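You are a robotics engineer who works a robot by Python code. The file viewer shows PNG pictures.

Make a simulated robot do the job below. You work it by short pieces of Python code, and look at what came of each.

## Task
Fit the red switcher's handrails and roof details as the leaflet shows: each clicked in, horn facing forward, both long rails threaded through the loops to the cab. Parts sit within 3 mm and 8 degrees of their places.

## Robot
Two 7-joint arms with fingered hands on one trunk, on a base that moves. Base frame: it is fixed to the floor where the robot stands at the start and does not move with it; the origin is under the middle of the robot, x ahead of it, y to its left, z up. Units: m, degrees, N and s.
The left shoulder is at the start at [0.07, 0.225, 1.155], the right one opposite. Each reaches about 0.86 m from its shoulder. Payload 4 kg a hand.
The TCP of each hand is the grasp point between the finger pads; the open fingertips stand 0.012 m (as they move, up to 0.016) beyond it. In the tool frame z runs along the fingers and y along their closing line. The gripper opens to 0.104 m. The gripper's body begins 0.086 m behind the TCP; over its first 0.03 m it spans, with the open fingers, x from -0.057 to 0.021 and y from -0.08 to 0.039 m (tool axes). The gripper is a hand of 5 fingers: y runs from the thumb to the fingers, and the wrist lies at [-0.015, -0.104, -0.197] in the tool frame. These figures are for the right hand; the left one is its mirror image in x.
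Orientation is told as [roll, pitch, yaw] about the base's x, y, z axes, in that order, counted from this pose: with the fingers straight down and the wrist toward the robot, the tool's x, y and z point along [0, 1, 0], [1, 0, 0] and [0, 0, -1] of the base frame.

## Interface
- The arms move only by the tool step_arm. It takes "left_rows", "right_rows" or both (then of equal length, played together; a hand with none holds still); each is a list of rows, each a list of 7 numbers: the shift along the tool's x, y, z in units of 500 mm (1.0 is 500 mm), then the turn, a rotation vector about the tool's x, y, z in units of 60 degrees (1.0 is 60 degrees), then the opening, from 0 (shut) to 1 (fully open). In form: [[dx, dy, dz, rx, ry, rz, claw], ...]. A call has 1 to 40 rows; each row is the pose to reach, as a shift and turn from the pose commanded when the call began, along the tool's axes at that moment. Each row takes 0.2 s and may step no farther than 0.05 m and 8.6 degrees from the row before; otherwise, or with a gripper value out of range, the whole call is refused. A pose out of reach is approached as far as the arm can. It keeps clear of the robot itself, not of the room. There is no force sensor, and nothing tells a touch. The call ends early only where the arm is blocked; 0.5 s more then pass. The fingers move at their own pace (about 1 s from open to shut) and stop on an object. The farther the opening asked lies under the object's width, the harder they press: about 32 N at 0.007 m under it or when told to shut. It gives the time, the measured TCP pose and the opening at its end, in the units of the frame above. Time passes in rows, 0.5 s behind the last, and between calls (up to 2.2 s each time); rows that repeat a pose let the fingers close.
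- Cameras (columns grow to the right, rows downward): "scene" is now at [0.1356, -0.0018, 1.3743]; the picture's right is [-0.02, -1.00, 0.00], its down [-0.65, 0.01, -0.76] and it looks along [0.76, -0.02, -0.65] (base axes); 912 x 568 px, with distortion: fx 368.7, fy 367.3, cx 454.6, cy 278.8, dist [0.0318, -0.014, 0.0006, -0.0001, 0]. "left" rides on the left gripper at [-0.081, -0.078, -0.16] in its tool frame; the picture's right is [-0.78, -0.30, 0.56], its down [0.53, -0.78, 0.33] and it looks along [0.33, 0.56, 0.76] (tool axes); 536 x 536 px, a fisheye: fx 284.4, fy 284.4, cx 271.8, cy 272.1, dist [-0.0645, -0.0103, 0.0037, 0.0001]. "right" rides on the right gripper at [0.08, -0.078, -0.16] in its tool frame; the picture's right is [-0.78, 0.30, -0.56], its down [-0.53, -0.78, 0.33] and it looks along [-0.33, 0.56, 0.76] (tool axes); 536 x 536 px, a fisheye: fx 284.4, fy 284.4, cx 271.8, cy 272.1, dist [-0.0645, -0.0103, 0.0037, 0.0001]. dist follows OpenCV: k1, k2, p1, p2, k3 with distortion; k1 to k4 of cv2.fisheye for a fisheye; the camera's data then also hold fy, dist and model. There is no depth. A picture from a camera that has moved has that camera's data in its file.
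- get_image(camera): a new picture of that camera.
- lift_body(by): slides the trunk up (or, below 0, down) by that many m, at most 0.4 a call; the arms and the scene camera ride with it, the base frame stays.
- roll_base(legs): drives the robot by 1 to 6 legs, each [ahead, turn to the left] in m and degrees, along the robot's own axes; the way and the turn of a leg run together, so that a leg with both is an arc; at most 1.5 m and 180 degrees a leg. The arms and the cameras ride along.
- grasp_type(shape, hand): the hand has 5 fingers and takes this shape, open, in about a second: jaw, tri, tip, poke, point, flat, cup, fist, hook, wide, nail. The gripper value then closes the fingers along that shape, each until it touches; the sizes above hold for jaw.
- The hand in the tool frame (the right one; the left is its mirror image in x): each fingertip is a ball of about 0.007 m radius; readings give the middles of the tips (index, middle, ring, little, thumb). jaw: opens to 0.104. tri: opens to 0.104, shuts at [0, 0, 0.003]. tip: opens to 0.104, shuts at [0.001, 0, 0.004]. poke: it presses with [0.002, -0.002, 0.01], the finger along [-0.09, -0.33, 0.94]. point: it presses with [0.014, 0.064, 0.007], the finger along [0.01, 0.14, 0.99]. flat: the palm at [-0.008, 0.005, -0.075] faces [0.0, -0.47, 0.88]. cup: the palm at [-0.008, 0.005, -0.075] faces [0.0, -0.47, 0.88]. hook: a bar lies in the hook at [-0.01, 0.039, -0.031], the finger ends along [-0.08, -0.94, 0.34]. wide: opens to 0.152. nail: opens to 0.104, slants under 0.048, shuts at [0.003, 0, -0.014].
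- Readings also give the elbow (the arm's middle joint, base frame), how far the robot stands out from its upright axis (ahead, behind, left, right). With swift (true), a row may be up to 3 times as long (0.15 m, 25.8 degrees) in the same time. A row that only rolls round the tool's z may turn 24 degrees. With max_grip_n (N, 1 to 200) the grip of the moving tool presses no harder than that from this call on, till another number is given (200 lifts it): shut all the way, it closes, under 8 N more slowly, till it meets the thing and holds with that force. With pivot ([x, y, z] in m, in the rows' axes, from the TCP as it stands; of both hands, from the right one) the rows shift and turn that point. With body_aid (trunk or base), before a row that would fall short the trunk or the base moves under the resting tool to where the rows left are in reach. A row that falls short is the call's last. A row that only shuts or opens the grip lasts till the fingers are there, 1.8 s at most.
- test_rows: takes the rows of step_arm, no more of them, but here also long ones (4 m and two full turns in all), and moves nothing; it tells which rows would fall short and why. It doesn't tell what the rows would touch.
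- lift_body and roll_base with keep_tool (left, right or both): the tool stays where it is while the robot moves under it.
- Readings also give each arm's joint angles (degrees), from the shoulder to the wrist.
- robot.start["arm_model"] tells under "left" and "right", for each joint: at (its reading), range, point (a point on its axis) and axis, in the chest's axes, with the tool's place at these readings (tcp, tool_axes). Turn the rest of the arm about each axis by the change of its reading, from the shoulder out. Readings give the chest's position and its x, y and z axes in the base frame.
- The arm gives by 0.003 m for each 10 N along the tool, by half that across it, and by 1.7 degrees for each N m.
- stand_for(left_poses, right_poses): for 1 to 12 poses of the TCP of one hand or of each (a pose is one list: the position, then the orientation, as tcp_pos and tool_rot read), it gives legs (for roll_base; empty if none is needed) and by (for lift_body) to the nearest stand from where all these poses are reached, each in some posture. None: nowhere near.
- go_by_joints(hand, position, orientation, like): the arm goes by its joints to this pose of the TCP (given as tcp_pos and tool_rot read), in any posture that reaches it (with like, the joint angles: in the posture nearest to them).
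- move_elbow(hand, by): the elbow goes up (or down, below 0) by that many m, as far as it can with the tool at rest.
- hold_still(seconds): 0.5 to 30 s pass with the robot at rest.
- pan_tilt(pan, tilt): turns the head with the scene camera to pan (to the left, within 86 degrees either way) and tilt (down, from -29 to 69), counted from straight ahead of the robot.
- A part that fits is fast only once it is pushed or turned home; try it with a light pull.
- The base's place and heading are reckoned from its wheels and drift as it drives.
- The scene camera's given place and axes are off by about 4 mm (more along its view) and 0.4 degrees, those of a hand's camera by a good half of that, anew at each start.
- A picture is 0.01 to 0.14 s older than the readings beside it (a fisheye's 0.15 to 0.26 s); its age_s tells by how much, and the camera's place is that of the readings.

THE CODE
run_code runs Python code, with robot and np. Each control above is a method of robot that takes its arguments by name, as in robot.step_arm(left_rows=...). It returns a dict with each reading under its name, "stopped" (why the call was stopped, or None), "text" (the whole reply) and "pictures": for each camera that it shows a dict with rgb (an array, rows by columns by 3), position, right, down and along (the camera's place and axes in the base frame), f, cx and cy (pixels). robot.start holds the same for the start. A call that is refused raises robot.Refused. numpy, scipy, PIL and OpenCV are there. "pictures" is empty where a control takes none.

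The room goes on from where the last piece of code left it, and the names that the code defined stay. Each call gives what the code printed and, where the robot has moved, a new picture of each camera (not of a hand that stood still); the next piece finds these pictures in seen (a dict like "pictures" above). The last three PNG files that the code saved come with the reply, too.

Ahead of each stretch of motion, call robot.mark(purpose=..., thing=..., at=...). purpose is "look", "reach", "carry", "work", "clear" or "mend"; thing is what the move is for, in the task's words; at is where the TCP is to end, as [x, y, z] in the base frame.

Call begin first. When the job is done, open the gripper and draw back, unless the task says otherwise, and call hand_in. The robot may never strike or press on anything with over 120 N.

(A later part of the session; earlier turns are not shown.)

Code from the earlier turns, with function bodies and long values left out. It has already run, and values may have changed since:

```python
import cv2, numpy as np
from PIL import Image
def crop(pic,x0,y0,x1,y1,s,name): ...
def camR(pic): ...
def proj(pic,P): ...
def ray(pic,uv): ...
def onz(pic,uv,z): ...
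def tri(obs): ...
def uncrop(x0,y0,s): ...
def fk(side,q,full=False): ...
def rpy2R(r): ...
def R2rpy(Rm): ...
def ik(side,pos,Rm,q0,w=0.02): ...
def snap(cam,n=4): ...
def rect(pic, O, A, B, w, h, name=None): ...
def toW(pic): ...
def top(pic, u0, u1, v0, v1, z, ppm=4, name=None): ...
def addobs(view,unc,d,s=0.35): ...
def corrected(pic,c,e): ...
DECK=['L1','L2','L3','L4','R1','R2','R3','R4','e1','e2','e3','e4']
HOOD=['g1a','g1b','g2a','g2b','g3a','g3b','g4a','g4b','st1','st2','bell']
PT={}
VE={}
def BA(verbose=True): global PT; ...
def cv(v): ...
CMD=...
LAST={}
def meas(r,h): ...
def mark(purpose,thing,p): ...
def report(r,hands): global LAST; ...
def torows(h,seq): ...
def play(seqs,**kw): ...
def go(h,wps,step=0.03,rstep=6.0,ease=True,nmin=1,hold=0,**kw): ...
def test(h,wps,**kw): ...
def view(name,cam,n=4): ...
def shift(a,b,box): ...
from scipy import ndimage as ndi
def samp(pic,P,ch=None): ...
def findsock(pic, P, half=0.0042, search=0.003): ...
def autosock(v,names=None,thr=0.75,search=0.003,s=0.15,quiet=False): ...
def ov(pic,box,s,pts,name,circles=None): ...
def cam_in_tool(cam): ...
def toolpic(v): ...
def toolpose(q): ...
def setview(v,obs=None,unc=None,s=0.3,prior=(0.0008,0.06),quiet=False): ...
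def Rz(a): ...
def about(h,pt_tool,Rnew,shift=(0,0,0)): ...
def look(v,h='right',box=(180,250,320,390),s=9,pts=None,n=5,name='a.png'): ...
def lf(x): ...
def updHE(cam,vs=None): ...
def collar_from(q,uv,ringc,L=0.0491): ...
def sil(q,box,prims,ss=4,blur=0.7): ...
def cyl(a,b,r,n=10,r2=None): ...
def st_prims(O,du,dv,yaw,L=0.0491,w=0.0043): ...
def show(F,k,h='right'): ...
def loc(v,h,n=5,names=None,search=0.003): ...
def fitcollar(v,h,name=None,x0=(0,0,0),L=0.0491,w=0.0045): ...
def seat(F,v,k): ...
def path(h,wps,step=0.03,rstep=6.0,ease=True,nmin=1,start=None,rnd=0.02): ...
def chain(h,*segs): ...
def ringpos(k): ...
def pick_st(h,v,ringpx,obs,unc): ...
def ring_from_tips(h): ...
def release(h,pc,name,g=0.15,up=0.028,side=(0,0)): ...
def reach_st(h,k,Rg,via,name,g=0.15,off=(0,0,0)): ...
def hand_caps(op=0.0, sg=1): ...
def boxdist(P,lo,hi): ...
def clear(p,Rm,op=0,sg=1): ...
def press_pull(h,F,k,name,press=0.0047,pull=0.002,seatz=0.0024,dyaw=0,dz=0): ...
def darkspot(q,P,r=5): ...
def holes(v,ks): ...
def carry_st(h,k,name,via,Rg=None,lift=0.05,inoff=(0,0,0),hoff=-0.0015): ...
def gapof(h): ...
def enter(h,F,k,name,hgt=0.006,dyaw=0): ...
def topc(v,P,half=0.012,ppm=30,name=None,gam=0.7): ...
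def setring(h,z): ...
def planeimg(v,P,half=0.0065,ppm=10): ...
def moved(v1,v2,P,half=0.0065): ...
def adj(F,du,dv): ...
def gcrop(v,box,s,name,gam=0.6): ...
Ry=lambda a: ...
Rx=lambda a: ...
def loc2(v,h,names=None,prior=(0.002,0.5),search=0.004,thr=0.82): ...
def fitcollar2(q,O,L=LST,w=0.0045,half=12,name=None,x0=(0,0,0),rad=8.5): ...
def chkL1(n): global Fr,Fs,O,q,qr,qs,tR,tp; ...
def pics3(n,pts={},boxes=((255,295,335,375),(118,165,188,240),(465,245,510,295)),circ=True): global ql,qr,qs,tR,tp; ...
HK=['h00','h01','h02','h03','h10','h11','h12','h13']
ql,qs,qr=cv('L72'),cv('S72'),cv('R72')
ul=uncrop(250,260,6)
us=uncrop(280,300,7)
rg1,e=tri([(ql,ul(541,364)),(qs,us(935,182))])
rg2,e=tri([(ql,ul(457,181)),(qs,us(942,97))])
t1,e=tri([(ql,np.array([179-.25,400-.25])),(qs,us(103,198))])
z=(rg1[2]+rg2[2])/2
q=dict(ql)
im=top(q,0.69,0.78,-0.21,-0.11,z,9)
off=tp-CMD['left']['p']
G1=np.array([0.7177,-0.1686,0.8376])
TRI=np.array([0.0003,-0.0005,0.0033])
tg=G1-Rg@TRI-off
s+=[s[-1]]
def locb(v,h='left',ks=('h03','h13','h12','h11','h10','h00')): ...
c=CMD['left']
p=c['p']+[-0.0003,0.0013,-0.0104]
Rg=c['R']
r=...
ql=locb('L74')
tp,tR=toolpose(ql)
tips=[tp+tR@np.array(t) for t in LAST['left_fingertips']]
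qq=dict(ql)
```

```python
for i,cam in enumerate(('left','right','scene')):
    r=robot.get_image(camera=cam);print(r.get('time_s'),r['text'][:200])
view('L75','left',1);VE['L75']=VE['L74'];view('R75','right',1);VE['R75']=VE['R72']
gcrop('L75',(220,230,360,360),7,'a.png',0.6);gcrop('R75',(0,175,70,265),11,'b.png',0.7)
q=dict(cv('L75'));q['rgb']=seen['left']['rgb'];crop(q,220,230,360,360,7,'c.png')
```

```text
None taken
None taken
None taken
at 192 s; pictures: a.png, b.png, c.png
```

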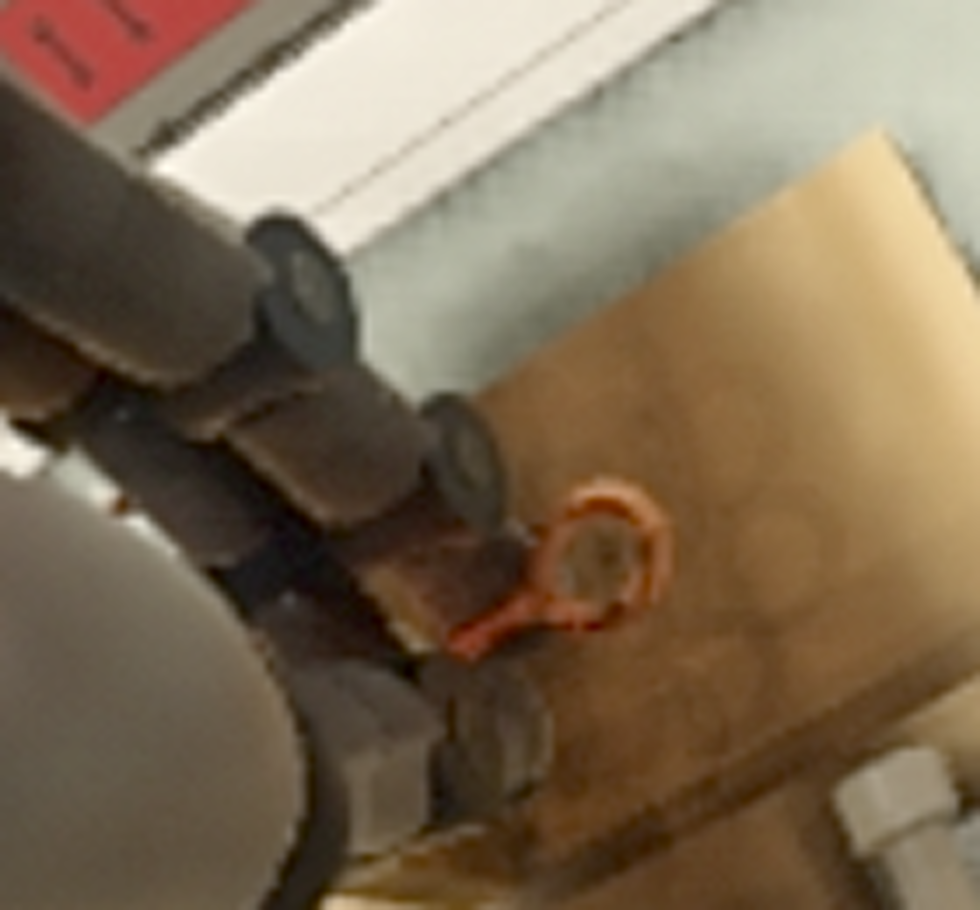

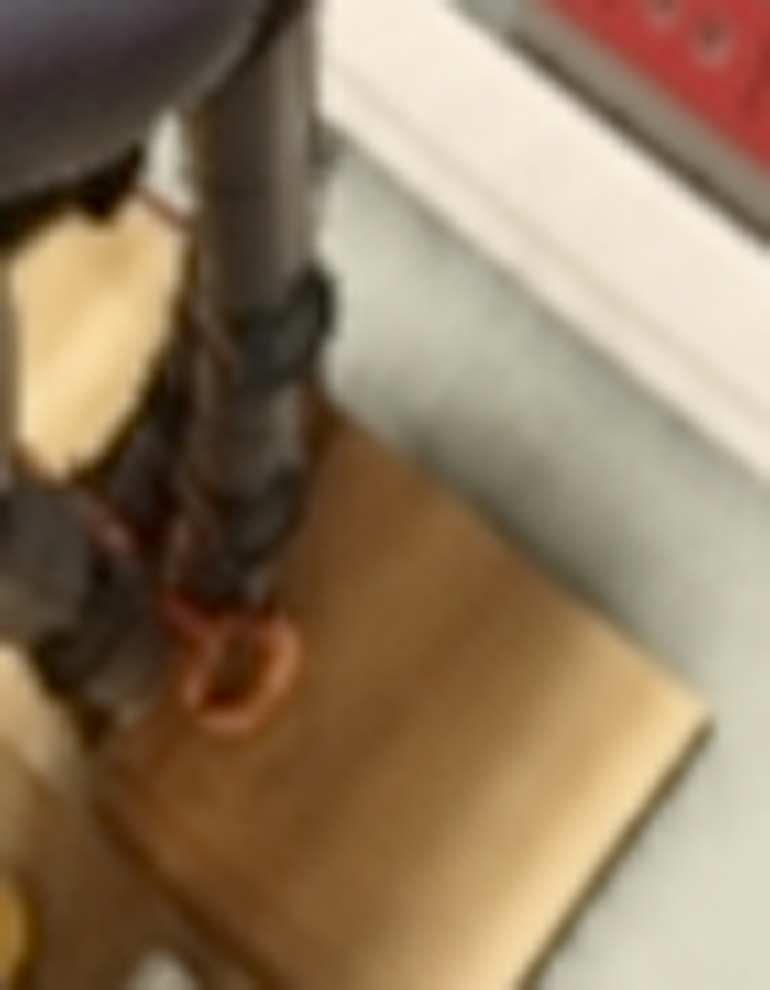

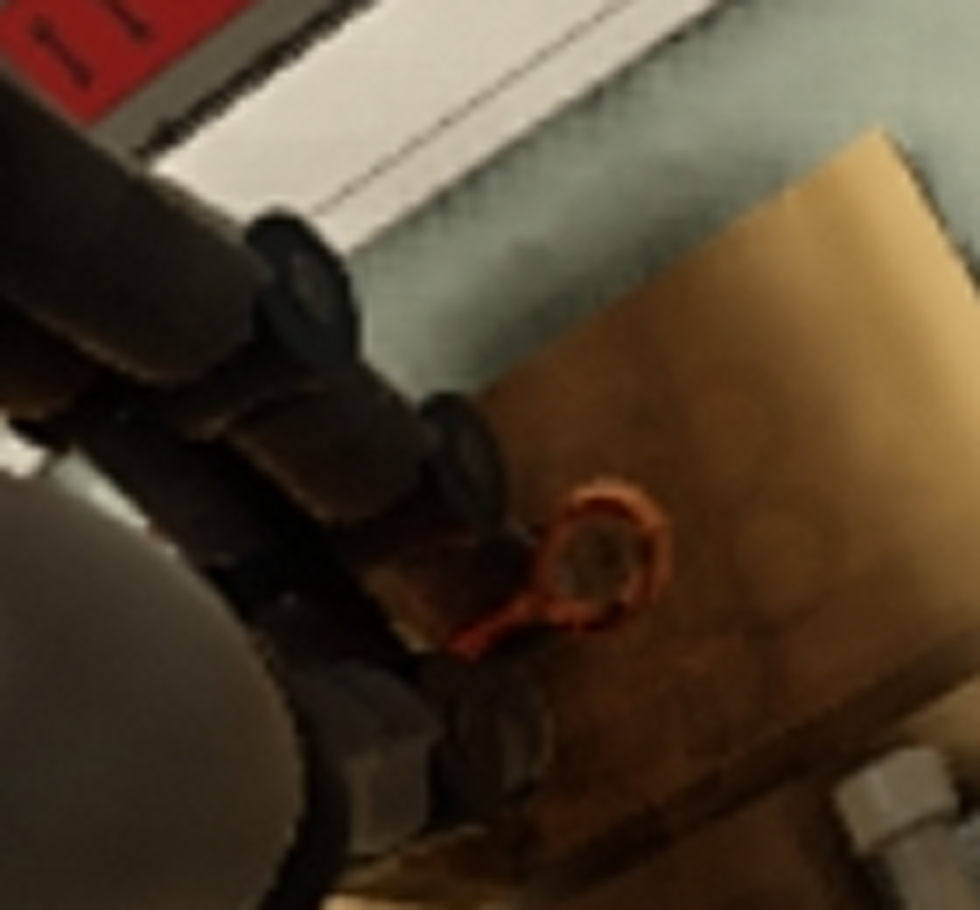

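```python
view('L76','left',1);VE['L76']=VE['L74'];view('S76','scene',1);VE['S76']=VE['S74'];view('R76','right',1);VE['R76']=VE['R72']
gcrop('L76',(120,200,420,470),4,'a.png',0.6);gcrop('S76',(230,260,450,380),5,'b.png',0.8);gcrop('R76',(0,110,130,280),6,'c.png',0.7)
```

```text
at 196 s; pictures: a.png, b.png, c.png
```

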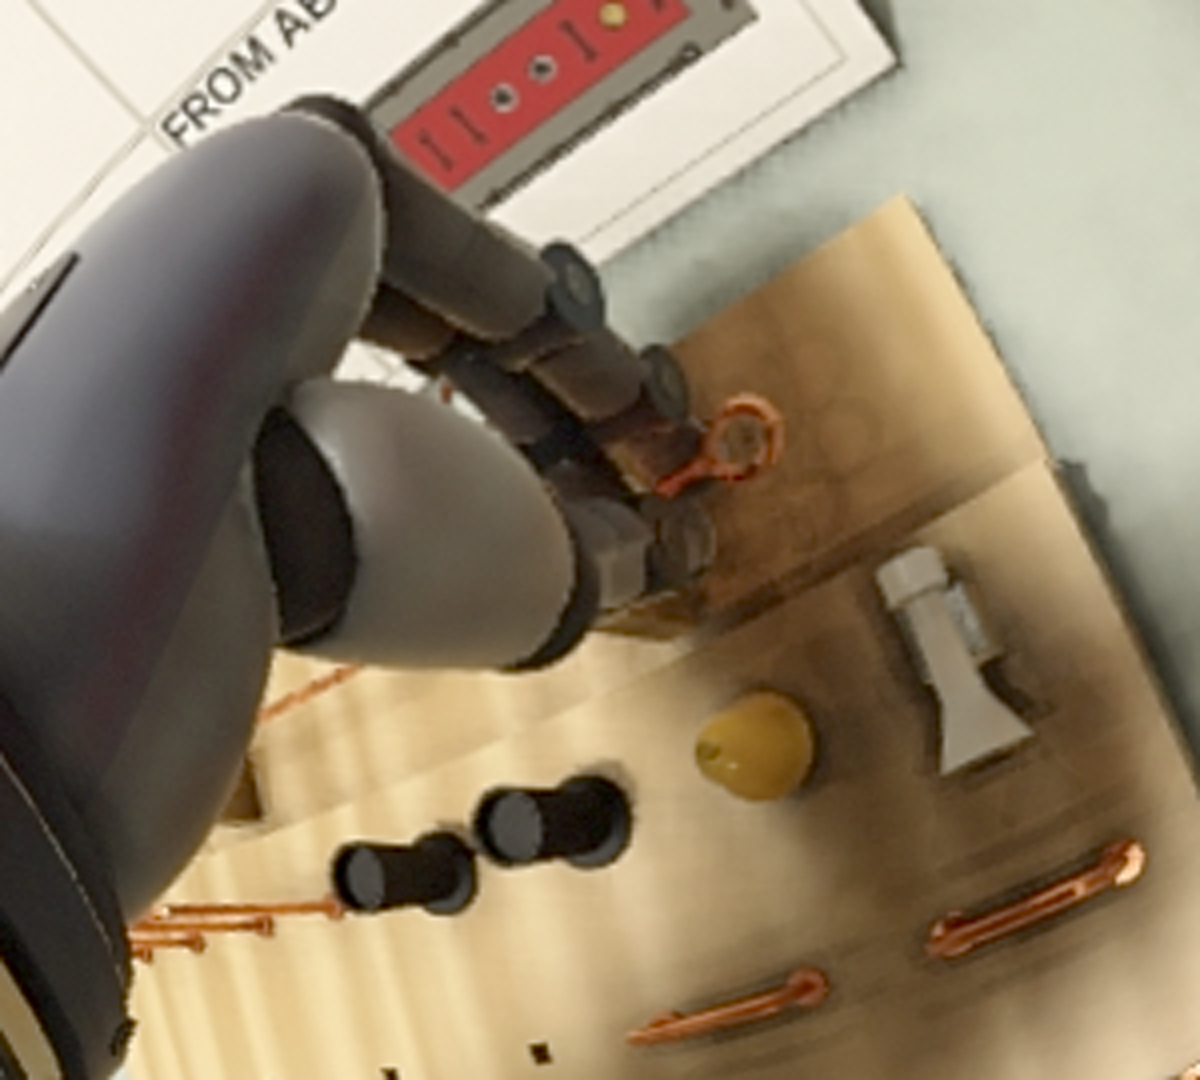

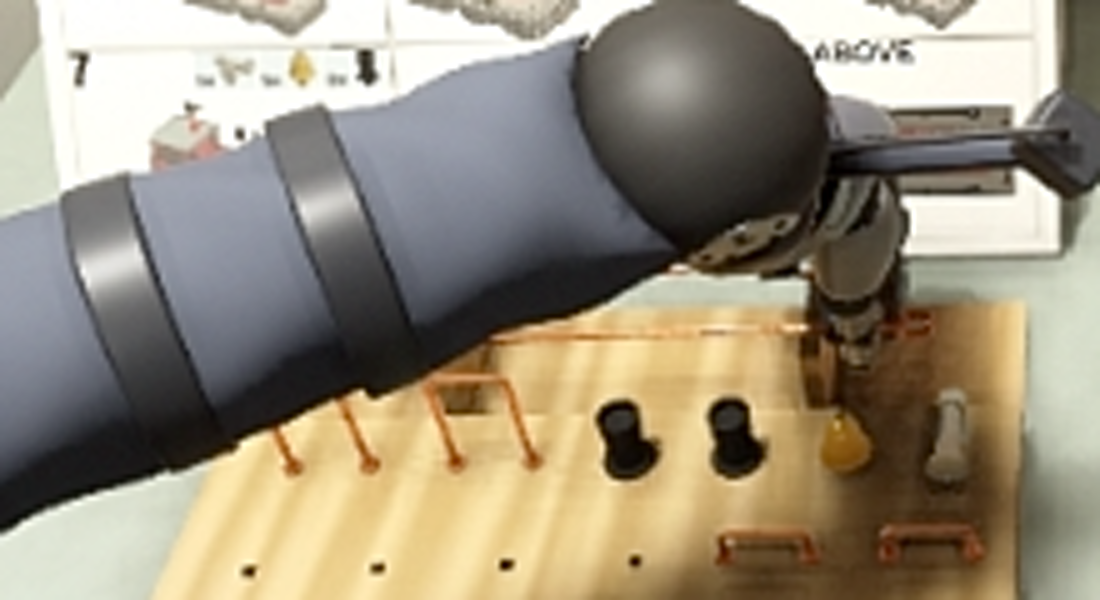

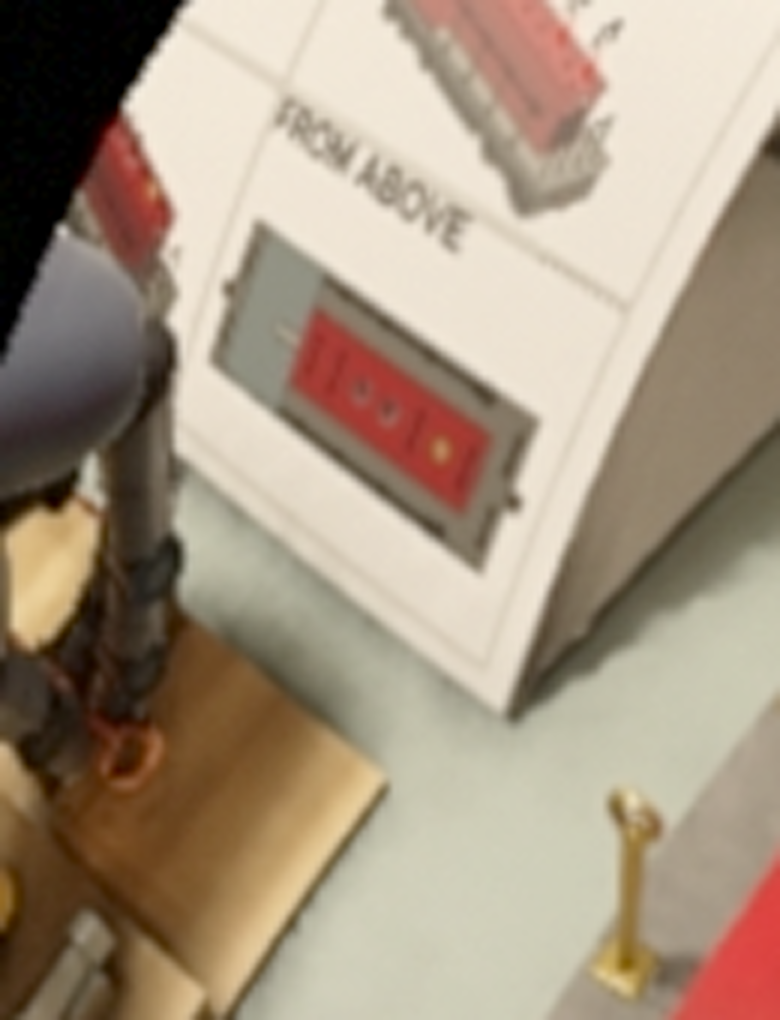

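```python
c=CMD['left'];p=c['p'];Rg=c['R']
mark('carry','long rail',p+[0,0,0.05])
r=play({'left':[(p+[0,0,z],Rg,0) for z in(0.003,0.009,0.018,0.03,0.042,0.05,0.052)]});print(r['left_fingertips'])
view('S77','scene',1);VE['S77']=VE['S74'];view('L77','left',1);VE['L77']=VE['L72']
gcrop('L77',(120,200,420,470),4,'a.png',0.6);gcrop('S77',(230,260,450,380),5,'b.png',0.8)
```

```text
left cmd [ 719.1 -166.9  893. ] [ 0.  0. -0.] err [-0.2  0.9  0.6] [-0.1 -0.   0.3] w 0.0 t 198.3
[[-0.009, 0.0053, 0.004], [0.0087, 0.0041, 0.0035], [0.0251, -0.0052, -0.0615], [0.0361, -0.0072, -0.0678], [-0.0001, -0.0035, 0.003]]
at 200 s; pictures: scene, left, a.png, b.png
```

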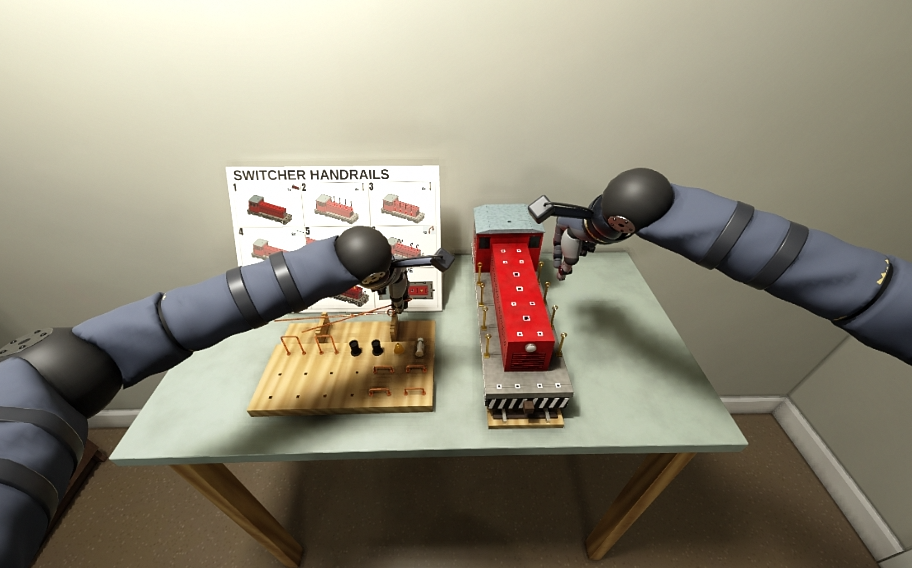

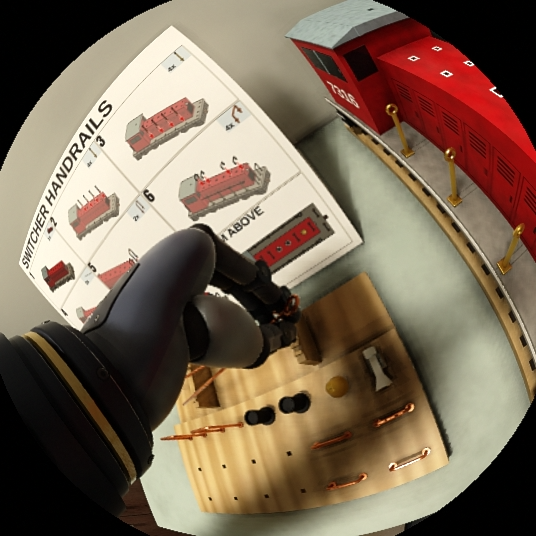

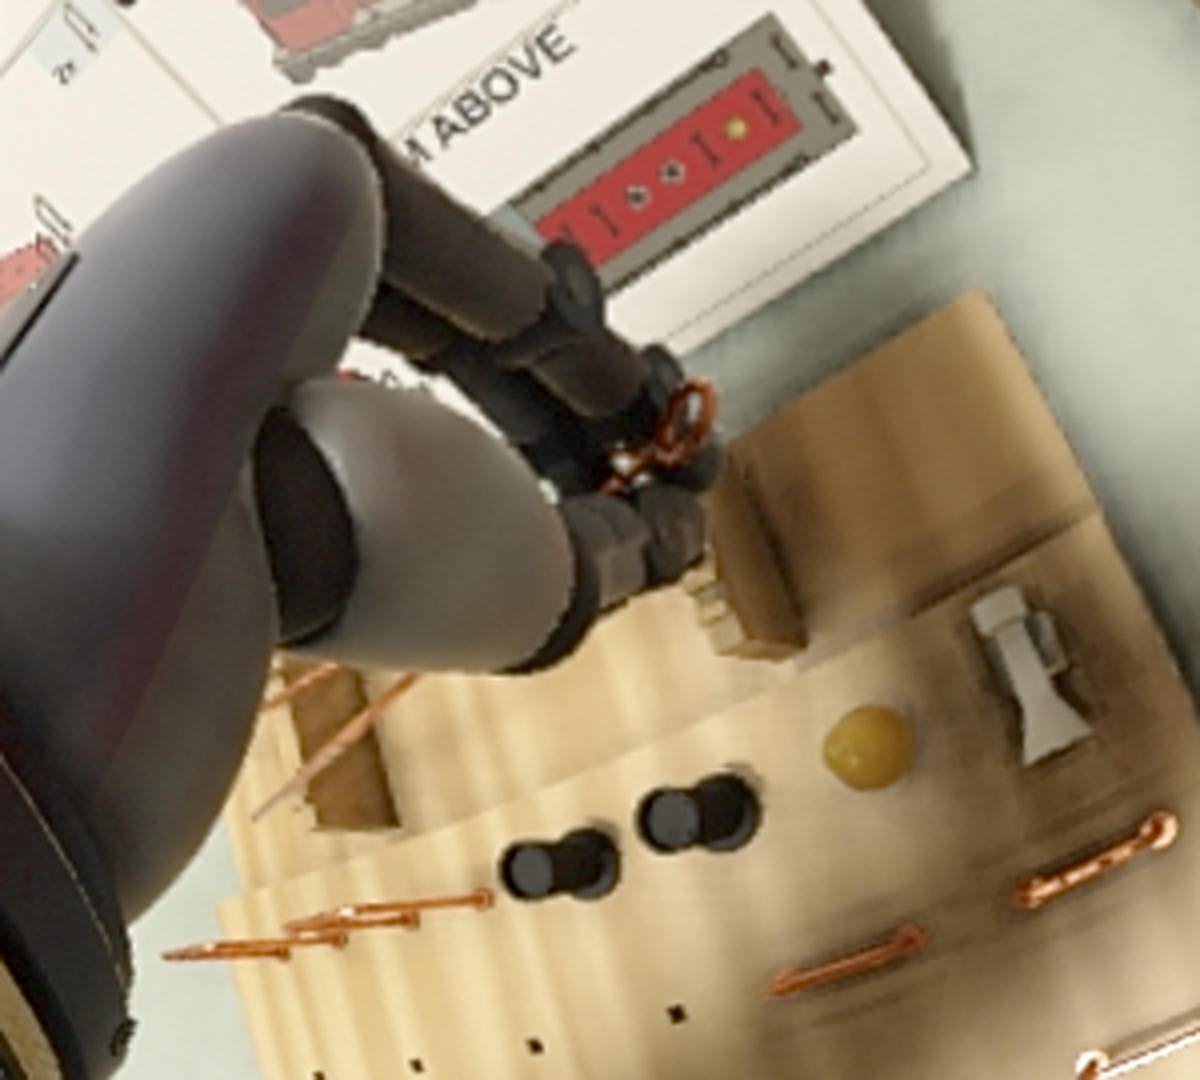

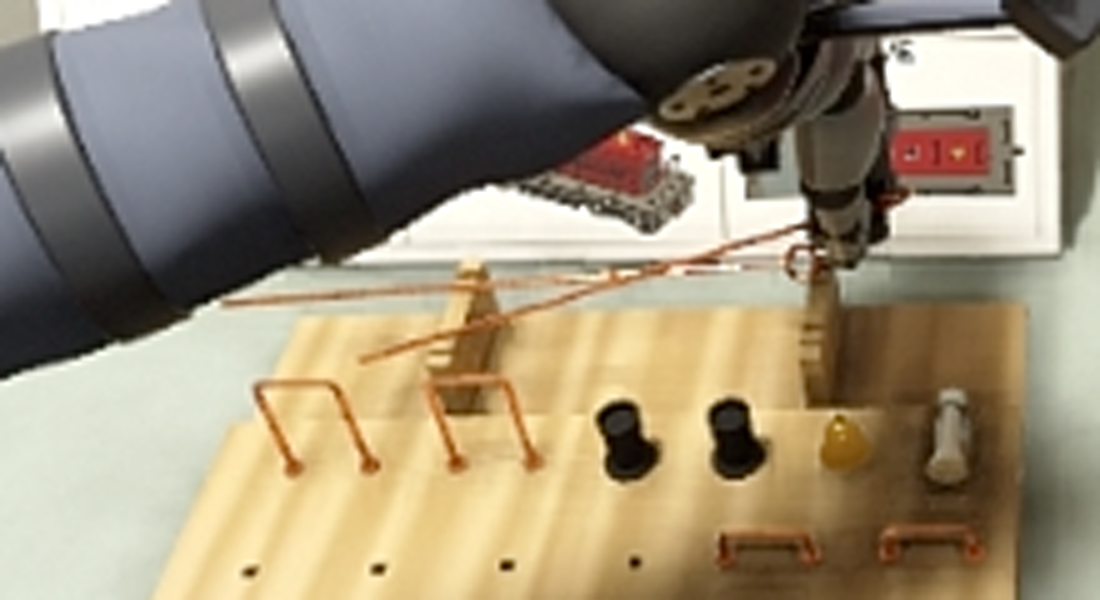

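```python
ur=uncrop(0,175,11)
P,e=tri([(cv('L72'),uncrop(250,260,6)(541,364)),(cv('S72'),uncrop(280,300,7)(935,182)),(cv('R72'),ur(236,681)),(cv('L73'),uncrop(230,265,7)(585,372))]);print('ring1 before',P*1000,e)
P2,e=tri([(cv('L75'),uncrop(220,230,7)(602,555)),(cv('R75'),ur(238,668))]);print('ring1 gripped',P2*1000,e)
tp,tR=toolpose(cv('L74'));print('in tool before',tR.T@(P-tp)*1000,'after',tR.T@(P2-tp)*1000)
view('R78','right',1);VE['R78']=VE['R72'];view('S78','scene',1);VE['S78']=VE['S74']
gcrop('R78',(0,165,70,255),11,'a.png',0.7);gcrop('S78',(265,290,425,350),7,'b.png',0.8);gcrop('S77',(265,290,425,350),7,'c.png',0.8)
```

```text
ring1 before [ 717.6656 -189.2935  838.7582] [array([-0.4,  0.1]), array([-0.1, -0.2]), array([0.1, 0.6]), array([-0.1, -0.1])]
ring1 gripped [ 717.7557 -190.7338  843.2385] [array([-0.4, -0.2]), array([-0. ,  0.3])]
in tool before [-20.9454   0.4399   2.518 ] after [-22.4111   0.529   -1.9541]
at 203 s; pictures: a.png, b.png, c.png
```

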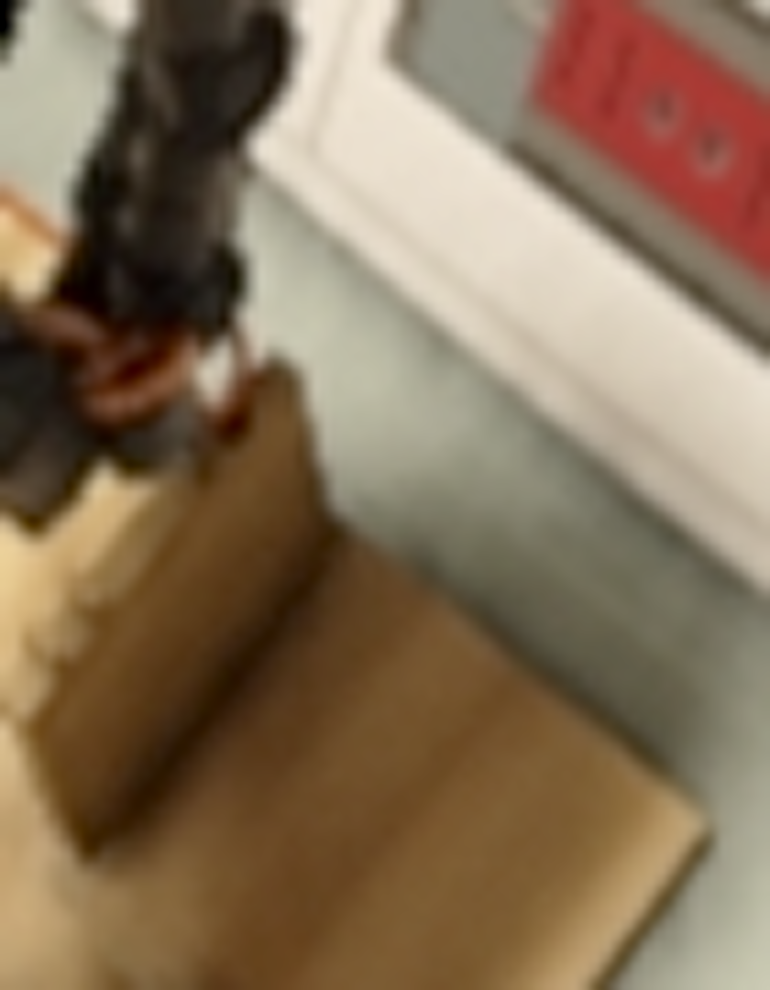

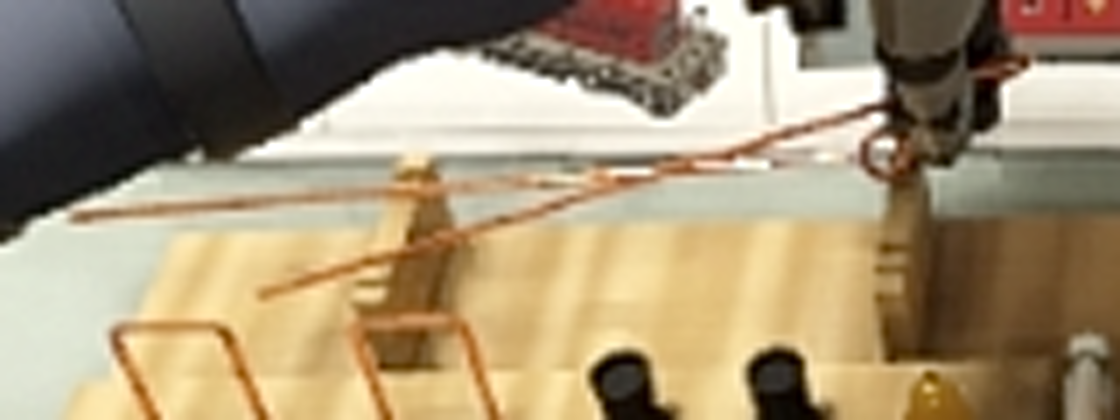

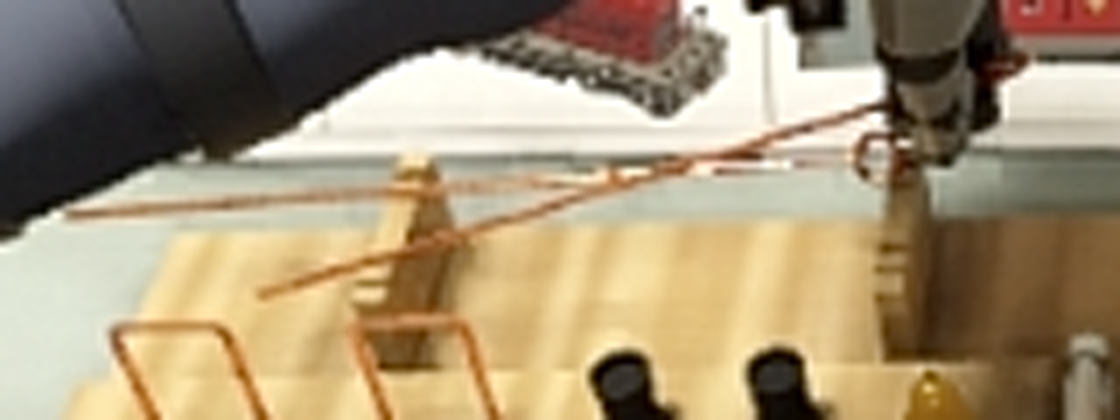

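```python
c=CMD['left'];Rg=c['R'];p=c['p']-[0.0005,0,0.052]
mark('mend','long rail: lay it back in the rack',p)
s=[(p+[0,0,z],Rg,0) for z in(0.046,0.034,0.02,0.009,0.002,-0.003,-0.005)]+[(p+[0,0,-0.005],Rg,0.2)]*2+[(p+[0,0,z],Rg,0.2) for z in(0.003,0.016,0.032)]+[(p+[0,0.015,0.046],Rg,0.2),(p+[0,0.032,0.052],Rg,0.2),(p+[0,0.038,0.053],Rg,0.2)]
r=play({'left':s});print(r['left_fingertips'])
view('S79','scene',1);VE['S79']=VE['S74'];view('L79','left',1);VE['L79']=VE['L72'];view('R79','right',1);VE['R79']=VE['R72']
gcrop('L79',(120,200,420,470),4,'a.png',0.6);gcrop('S79',(265,290,425,350),7,'b.png',0.8);gcrop('R79',(0,165,70,255),11,'c.png',0.7)
```

```text
left cmd [ 718.6 -128.9  894. ] [ 0.  0. -0.] err [ 0.   1.5 -0.5] [-0.1 -0.   0.2] w 0.0206 t 207.9
[[-0.009, 0.0186, 0.0038], [0.009, 0.0177, 0.0034], [0.025, -0.0073, -0.0548], [0.0355, -0.0086, -0.0619], [-0.0008, -0.0176, 0.003]]
at 208 s; pictures: scene, left, a.png, b.png, c.png
```

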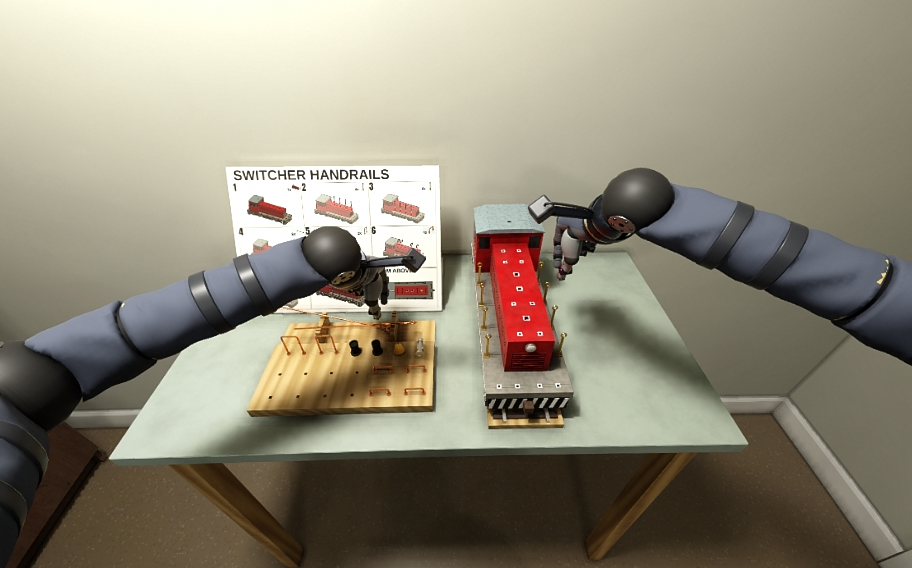

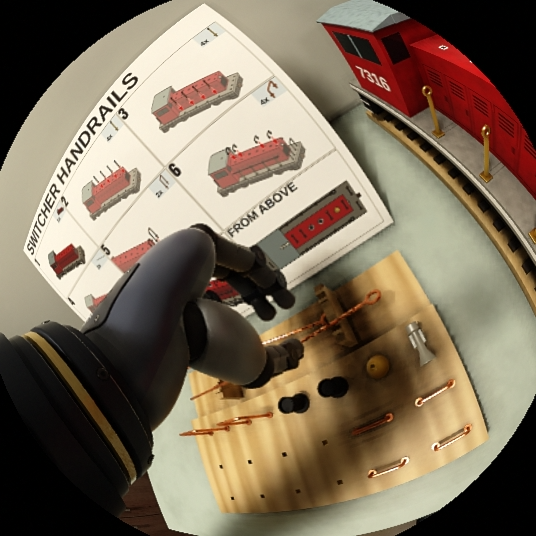

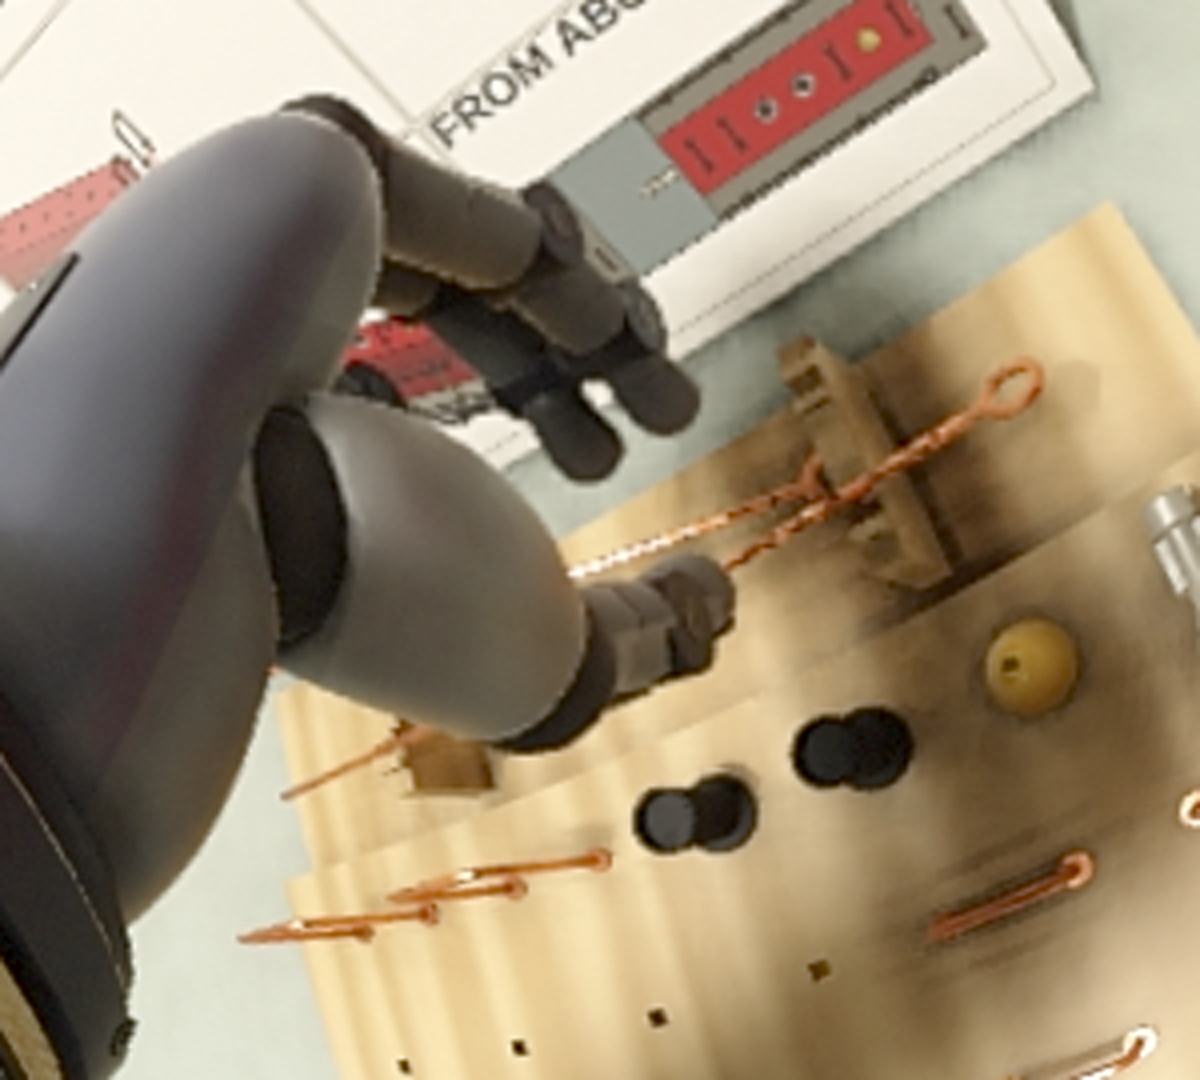

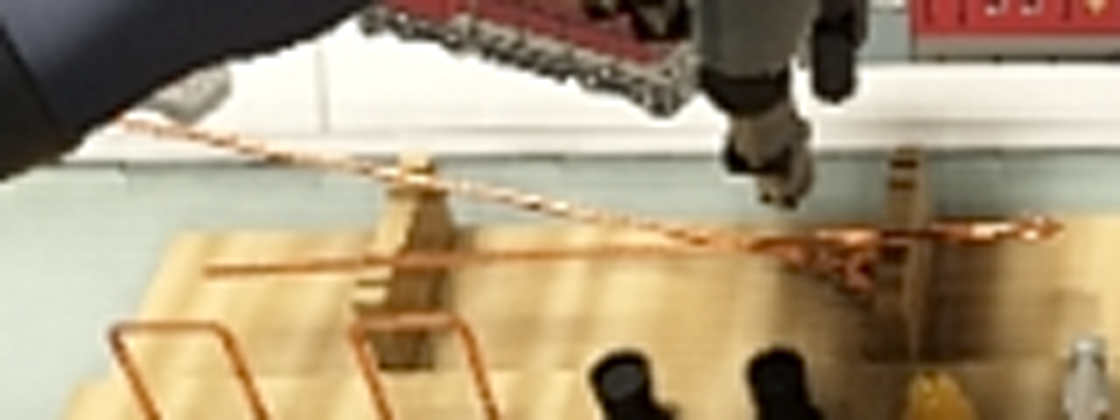

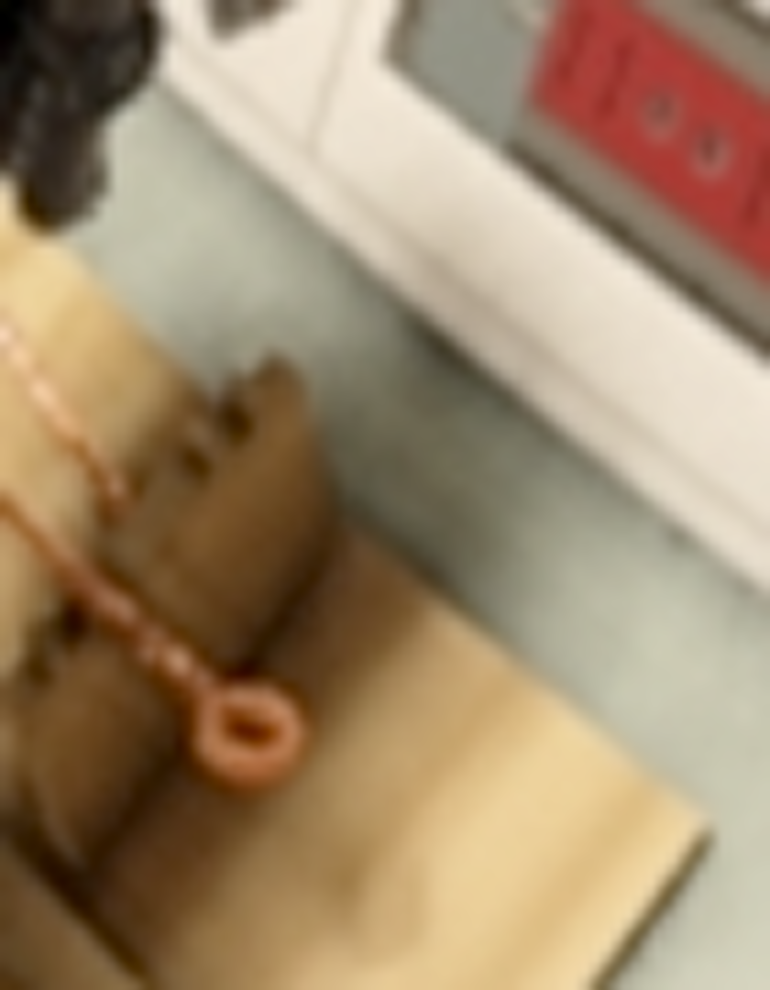

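```python
ql=locb('L79',ks=HK);view('S79','scene',12);autosock('S79',HOOD+DECK[8:],quiet=True,thr=0.82);holes('S79',['h00','h03','h10','h11','h12','h13']);setview('S79',prior=(0.001,0.06))
qr=loc2('R79','right');qs=cv('S79')
gcrop('L79',(250,270,400,380),7,'a.png',0.6);gcrop('S79',(270,295,425,350),7,'b.png',0.8);gcrop('L79',(170,340,290,450),8,'c.png',0.7)
```

```text
h00 [ 1.06 -0.01] h01 [2.1  0.36] h02 [ 0.98 -0.53] h03 [ 0.47 -0.97] h10 [ 0.87 -0.51] h11 [ 0.91 -0.57] h12 [ 1.12 -0.46] h13 [ 1.04 -0.56] 
L79 g1a:0.91(-1.0,-0.8) [g1b:0.30] [g2a:0.40] [g2b:0.40] [st1:0.26]
L79 n 9 rms 0.37 [-0.25  0.13 -0.08] [ 2.6 -0.3  0.4]
h00 [-0.09  0.31] h03 [-1.45 -1.87] h10 [ 0.3  -0.25] h11 [-0.07  0.  ] h12 [0.54 0.82] h13 [-0.27  1.92] 
S79 n 18 rms 0.55 [-0.   -0.01 -0.09] [ 0.3 -0.  -0.3]
R79 n 11 rms 0.05 [ 0.04  0.13 -0.03] [ 0.8  0.1 -1.4]
at 208 s; pictures: a.png, b.png, c.png
```

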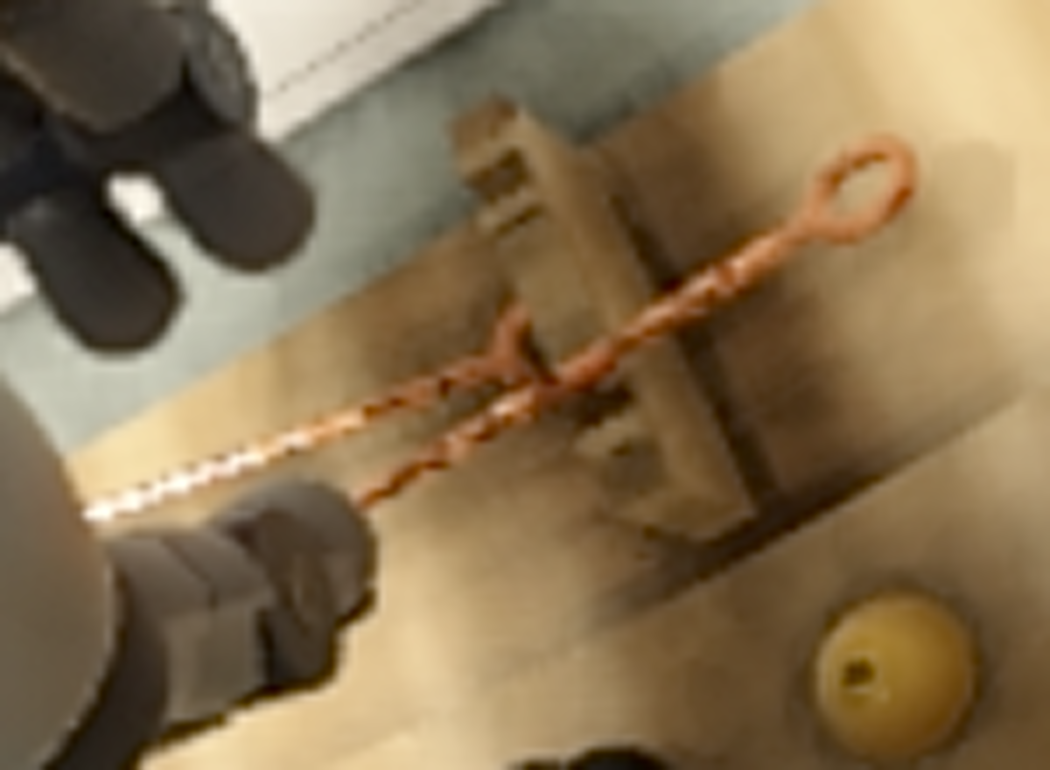

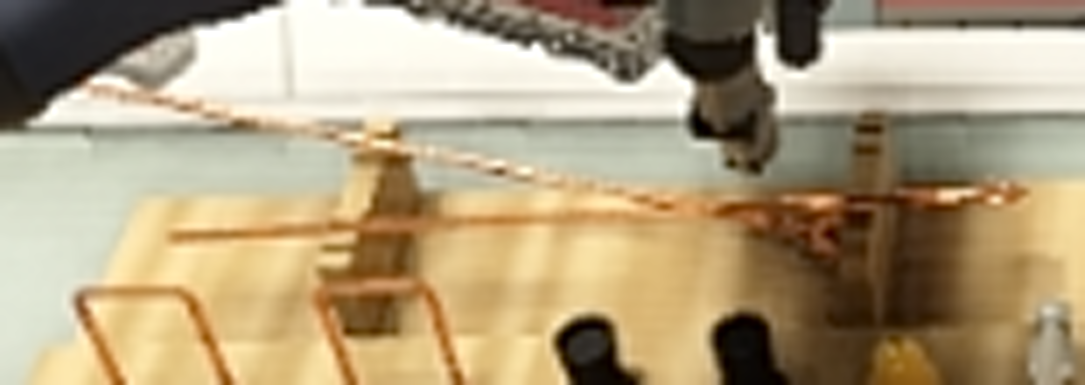

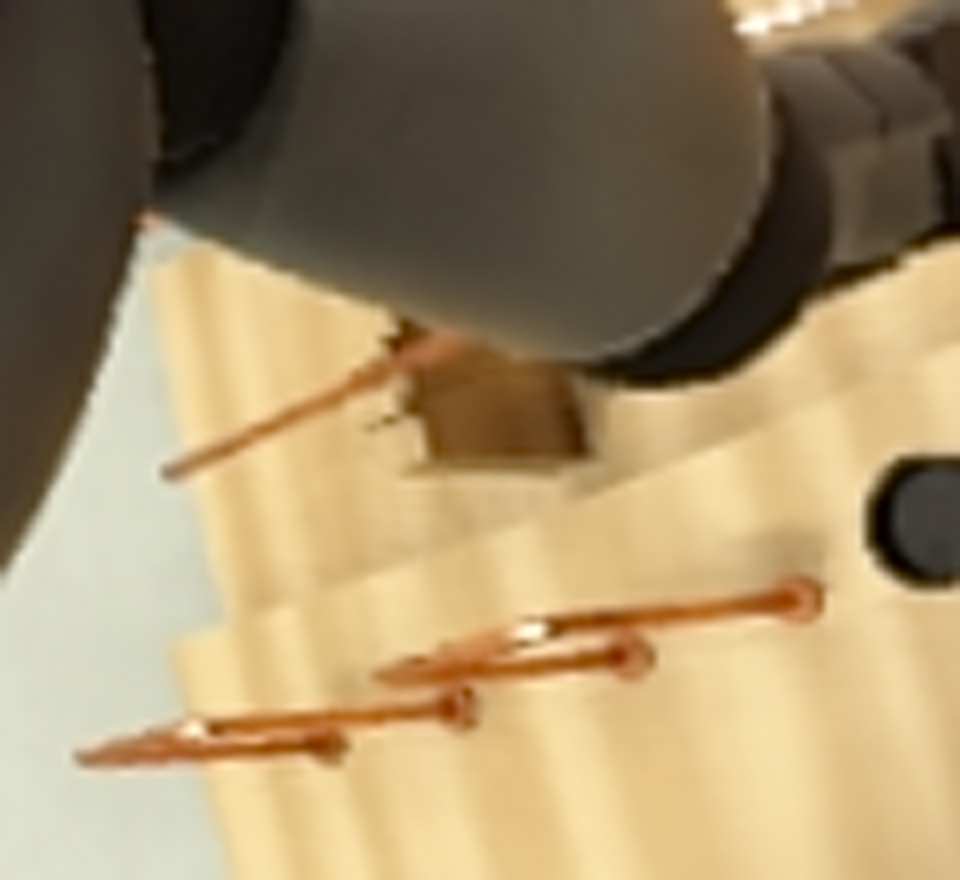

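```python
mark('reach','long rail',CMD['left']['p'])
r=robot.grasp_type(shape='nail',hand='left');CMD['left']['g']=1.0;report(r,['left']);print(r['left_fingertips'])
c=CMD['left'];p=c['p']+[0.003,0.005,-0.022]
s=path('left',[(p,c['R'],0.13)],step=0.006,nmin=5);s+=[s[-1]]*2
r=play({'left':s},max_grip_n=5);print(r['left_fingertips'])
def darkspot(q,P,r=6):
    c=proj(q,P)[0];x,y=int(round(c[0])),int(round(c[1]))
    if not(r<x<q['f32'].shape[1]-r-1 and r<y<q['f32'].shape[0]-r-1): return None
    I=q['f32'][y-r:y+r+1,x-r:x+r+1].sum(2);yy,xx=np.mgrid[-r:r+1,-r:r+1]
    bg=ndi.grey_closing(q['f32'][y-2*r:y+2*r+1,x-2*r:x+2*r+1].sum(2),size=(9,9))[r:-r,r:-r] if min(x,y)>2*r and y+2*r<q['f32'].shape[0] and x+2*r<q['f32'].shape[1] else np.percentile(I,70)
    D=1-I/bg;m=D.max()
    if m<0.35: return None
    W=np.clip(D-0.4*m,0,None);lab,n=ndi.label(W>0);W=W*(lab==lab[np.unravel_index(D.argmax(),D.shape)])
    return np.array([x+(W*xx).sum()/W.sum(),y+(W*yy).sum()/W.sum()])
for v in('L79','S79','L72','S72'): holes(v,HK);setview(v,prior=(0.002,0.2) if v[0]=='L' else (0.001,0.06))
ql=locb('L80',ks=HK);qr=loc2('R80','right')
tp,tR=toolpose(ql);tips=[tp+tR@np.array(t) for t in LAST['left_fingertips']]
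qq=dict(ql);qq['rgb']=(255*(qq['f32']/255)**0.5).astype(np.uint8);ov(qq,(200,250,340,390),7,{},'a.png',[(tips[0],0.0068),(tips[4],0.008)])
gcrop('R80',(0,130,70,220),11,'b.png',0.55)
```

```text
left cmd [ 718.6 -128.9  894. ] [ 0.  0. -0.] err [ 0.   1.5 -0.5] [-0.1 -0.   0.3] w 0.1002 t 208.8
[[-0.001, 0.0551, 0.0044], [0.0087, -0.0055, -0.0423], [0.025, -0.0073, -0.0548], [0.0355, -0.0086, -0.0619], [0.0006, -0.0594, 0.0021]]
left cmd [ 721.6 -123.9  872. ] [ 0.  0. -0.] err [-1.   0.5  0.4] [-0.1 -0.   0.3] w 0.016 t 210.9
[[-0.003, 0.0147, -0.0138], [0.0094, -0.0039, -0.0469], [0.025, -0.0073, -0.0548], [0.0355, -0.0086, -0.0619], [-0.0025, -0.0163, -0.0153]]
h00 [-0.05  0.13] h01 [0.12 0.24] h02 [-0.05 -0.01] h03 [ 0.12 -0.02] h10 [-0.07 -0.2 ] h11 [-0.14 -0.18] h12 [ 0.04 -0.02] h13 [-0.12 -0.14] 
L79 n 9 rms 0.11 [-0.16  0.09 -0.14] [2.1 0.  0.2]
h00 [-0.05 -0.44] h01 [ 0.14 -0.38] h02 [-0.24 -0.26] h03 [-0.04 -0.54] h10 [ 0.3  -0.48] h11 [-0.04 -0.23] h12 [-0.11 -0.39] h13 [-0.14 -0.29] 
S79 n 20 rms 0.12 [-0.03  0.01 -0.16] [ 0.1  0.3 -0.1]
h00 [0.14 0.25] h01 [-0.02 -0.13] h02 [ 0.08 -0.04] h03 [-0.07 -0.2 ] h10 [ 0.01 -0.2 ] h11 [-0.08  0.12] h12 [-0.09 -0.02] h13 [-0.02 -0.04] 
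L72 n 13 rms 0.09 [-0.04  0.06 -0.11] [ 1.7 -1.  -0.4]
h00 [-0.07 -0.11] h01 [ 0.27 -0.51] h02 [-0.25 -0.06] h03 [-0.04 -0.27] h10 [ 0.07 -0.3 ] h11 [-0.01 -0.06] h12 [-0.1  -0.19] h13 [-0.15 -0.33] 
S72 n 20 rms 0.13 [-0.06  0.03 -0.16] [0.4 0.4 0.1]
h00 [-0.54  0.44] h01 [-0.88  0.27] h02 [-0.8   0.53] h03 [-0.84  0.74] h10 [-0.64  0.47] h11 [-0.64  0.58] h12 [-0.74  0.82] h13 [-1.15  0.78] 
L80 [g1a:0.21] [g1b:0.31] [g2a:0.46] [g2b:0.26] [st1:0.24]
L80 n 8 rms 0.1 [0.01 0.05 0.  ] [ 0.5 -0.9  0. ]
R80 n 11 rms 0.05 [ 0.04  0.11 -0.02] [ 0.8 -0.1 -1.3]
at 211 s; pictures: scene, left, a.png, b.png
```

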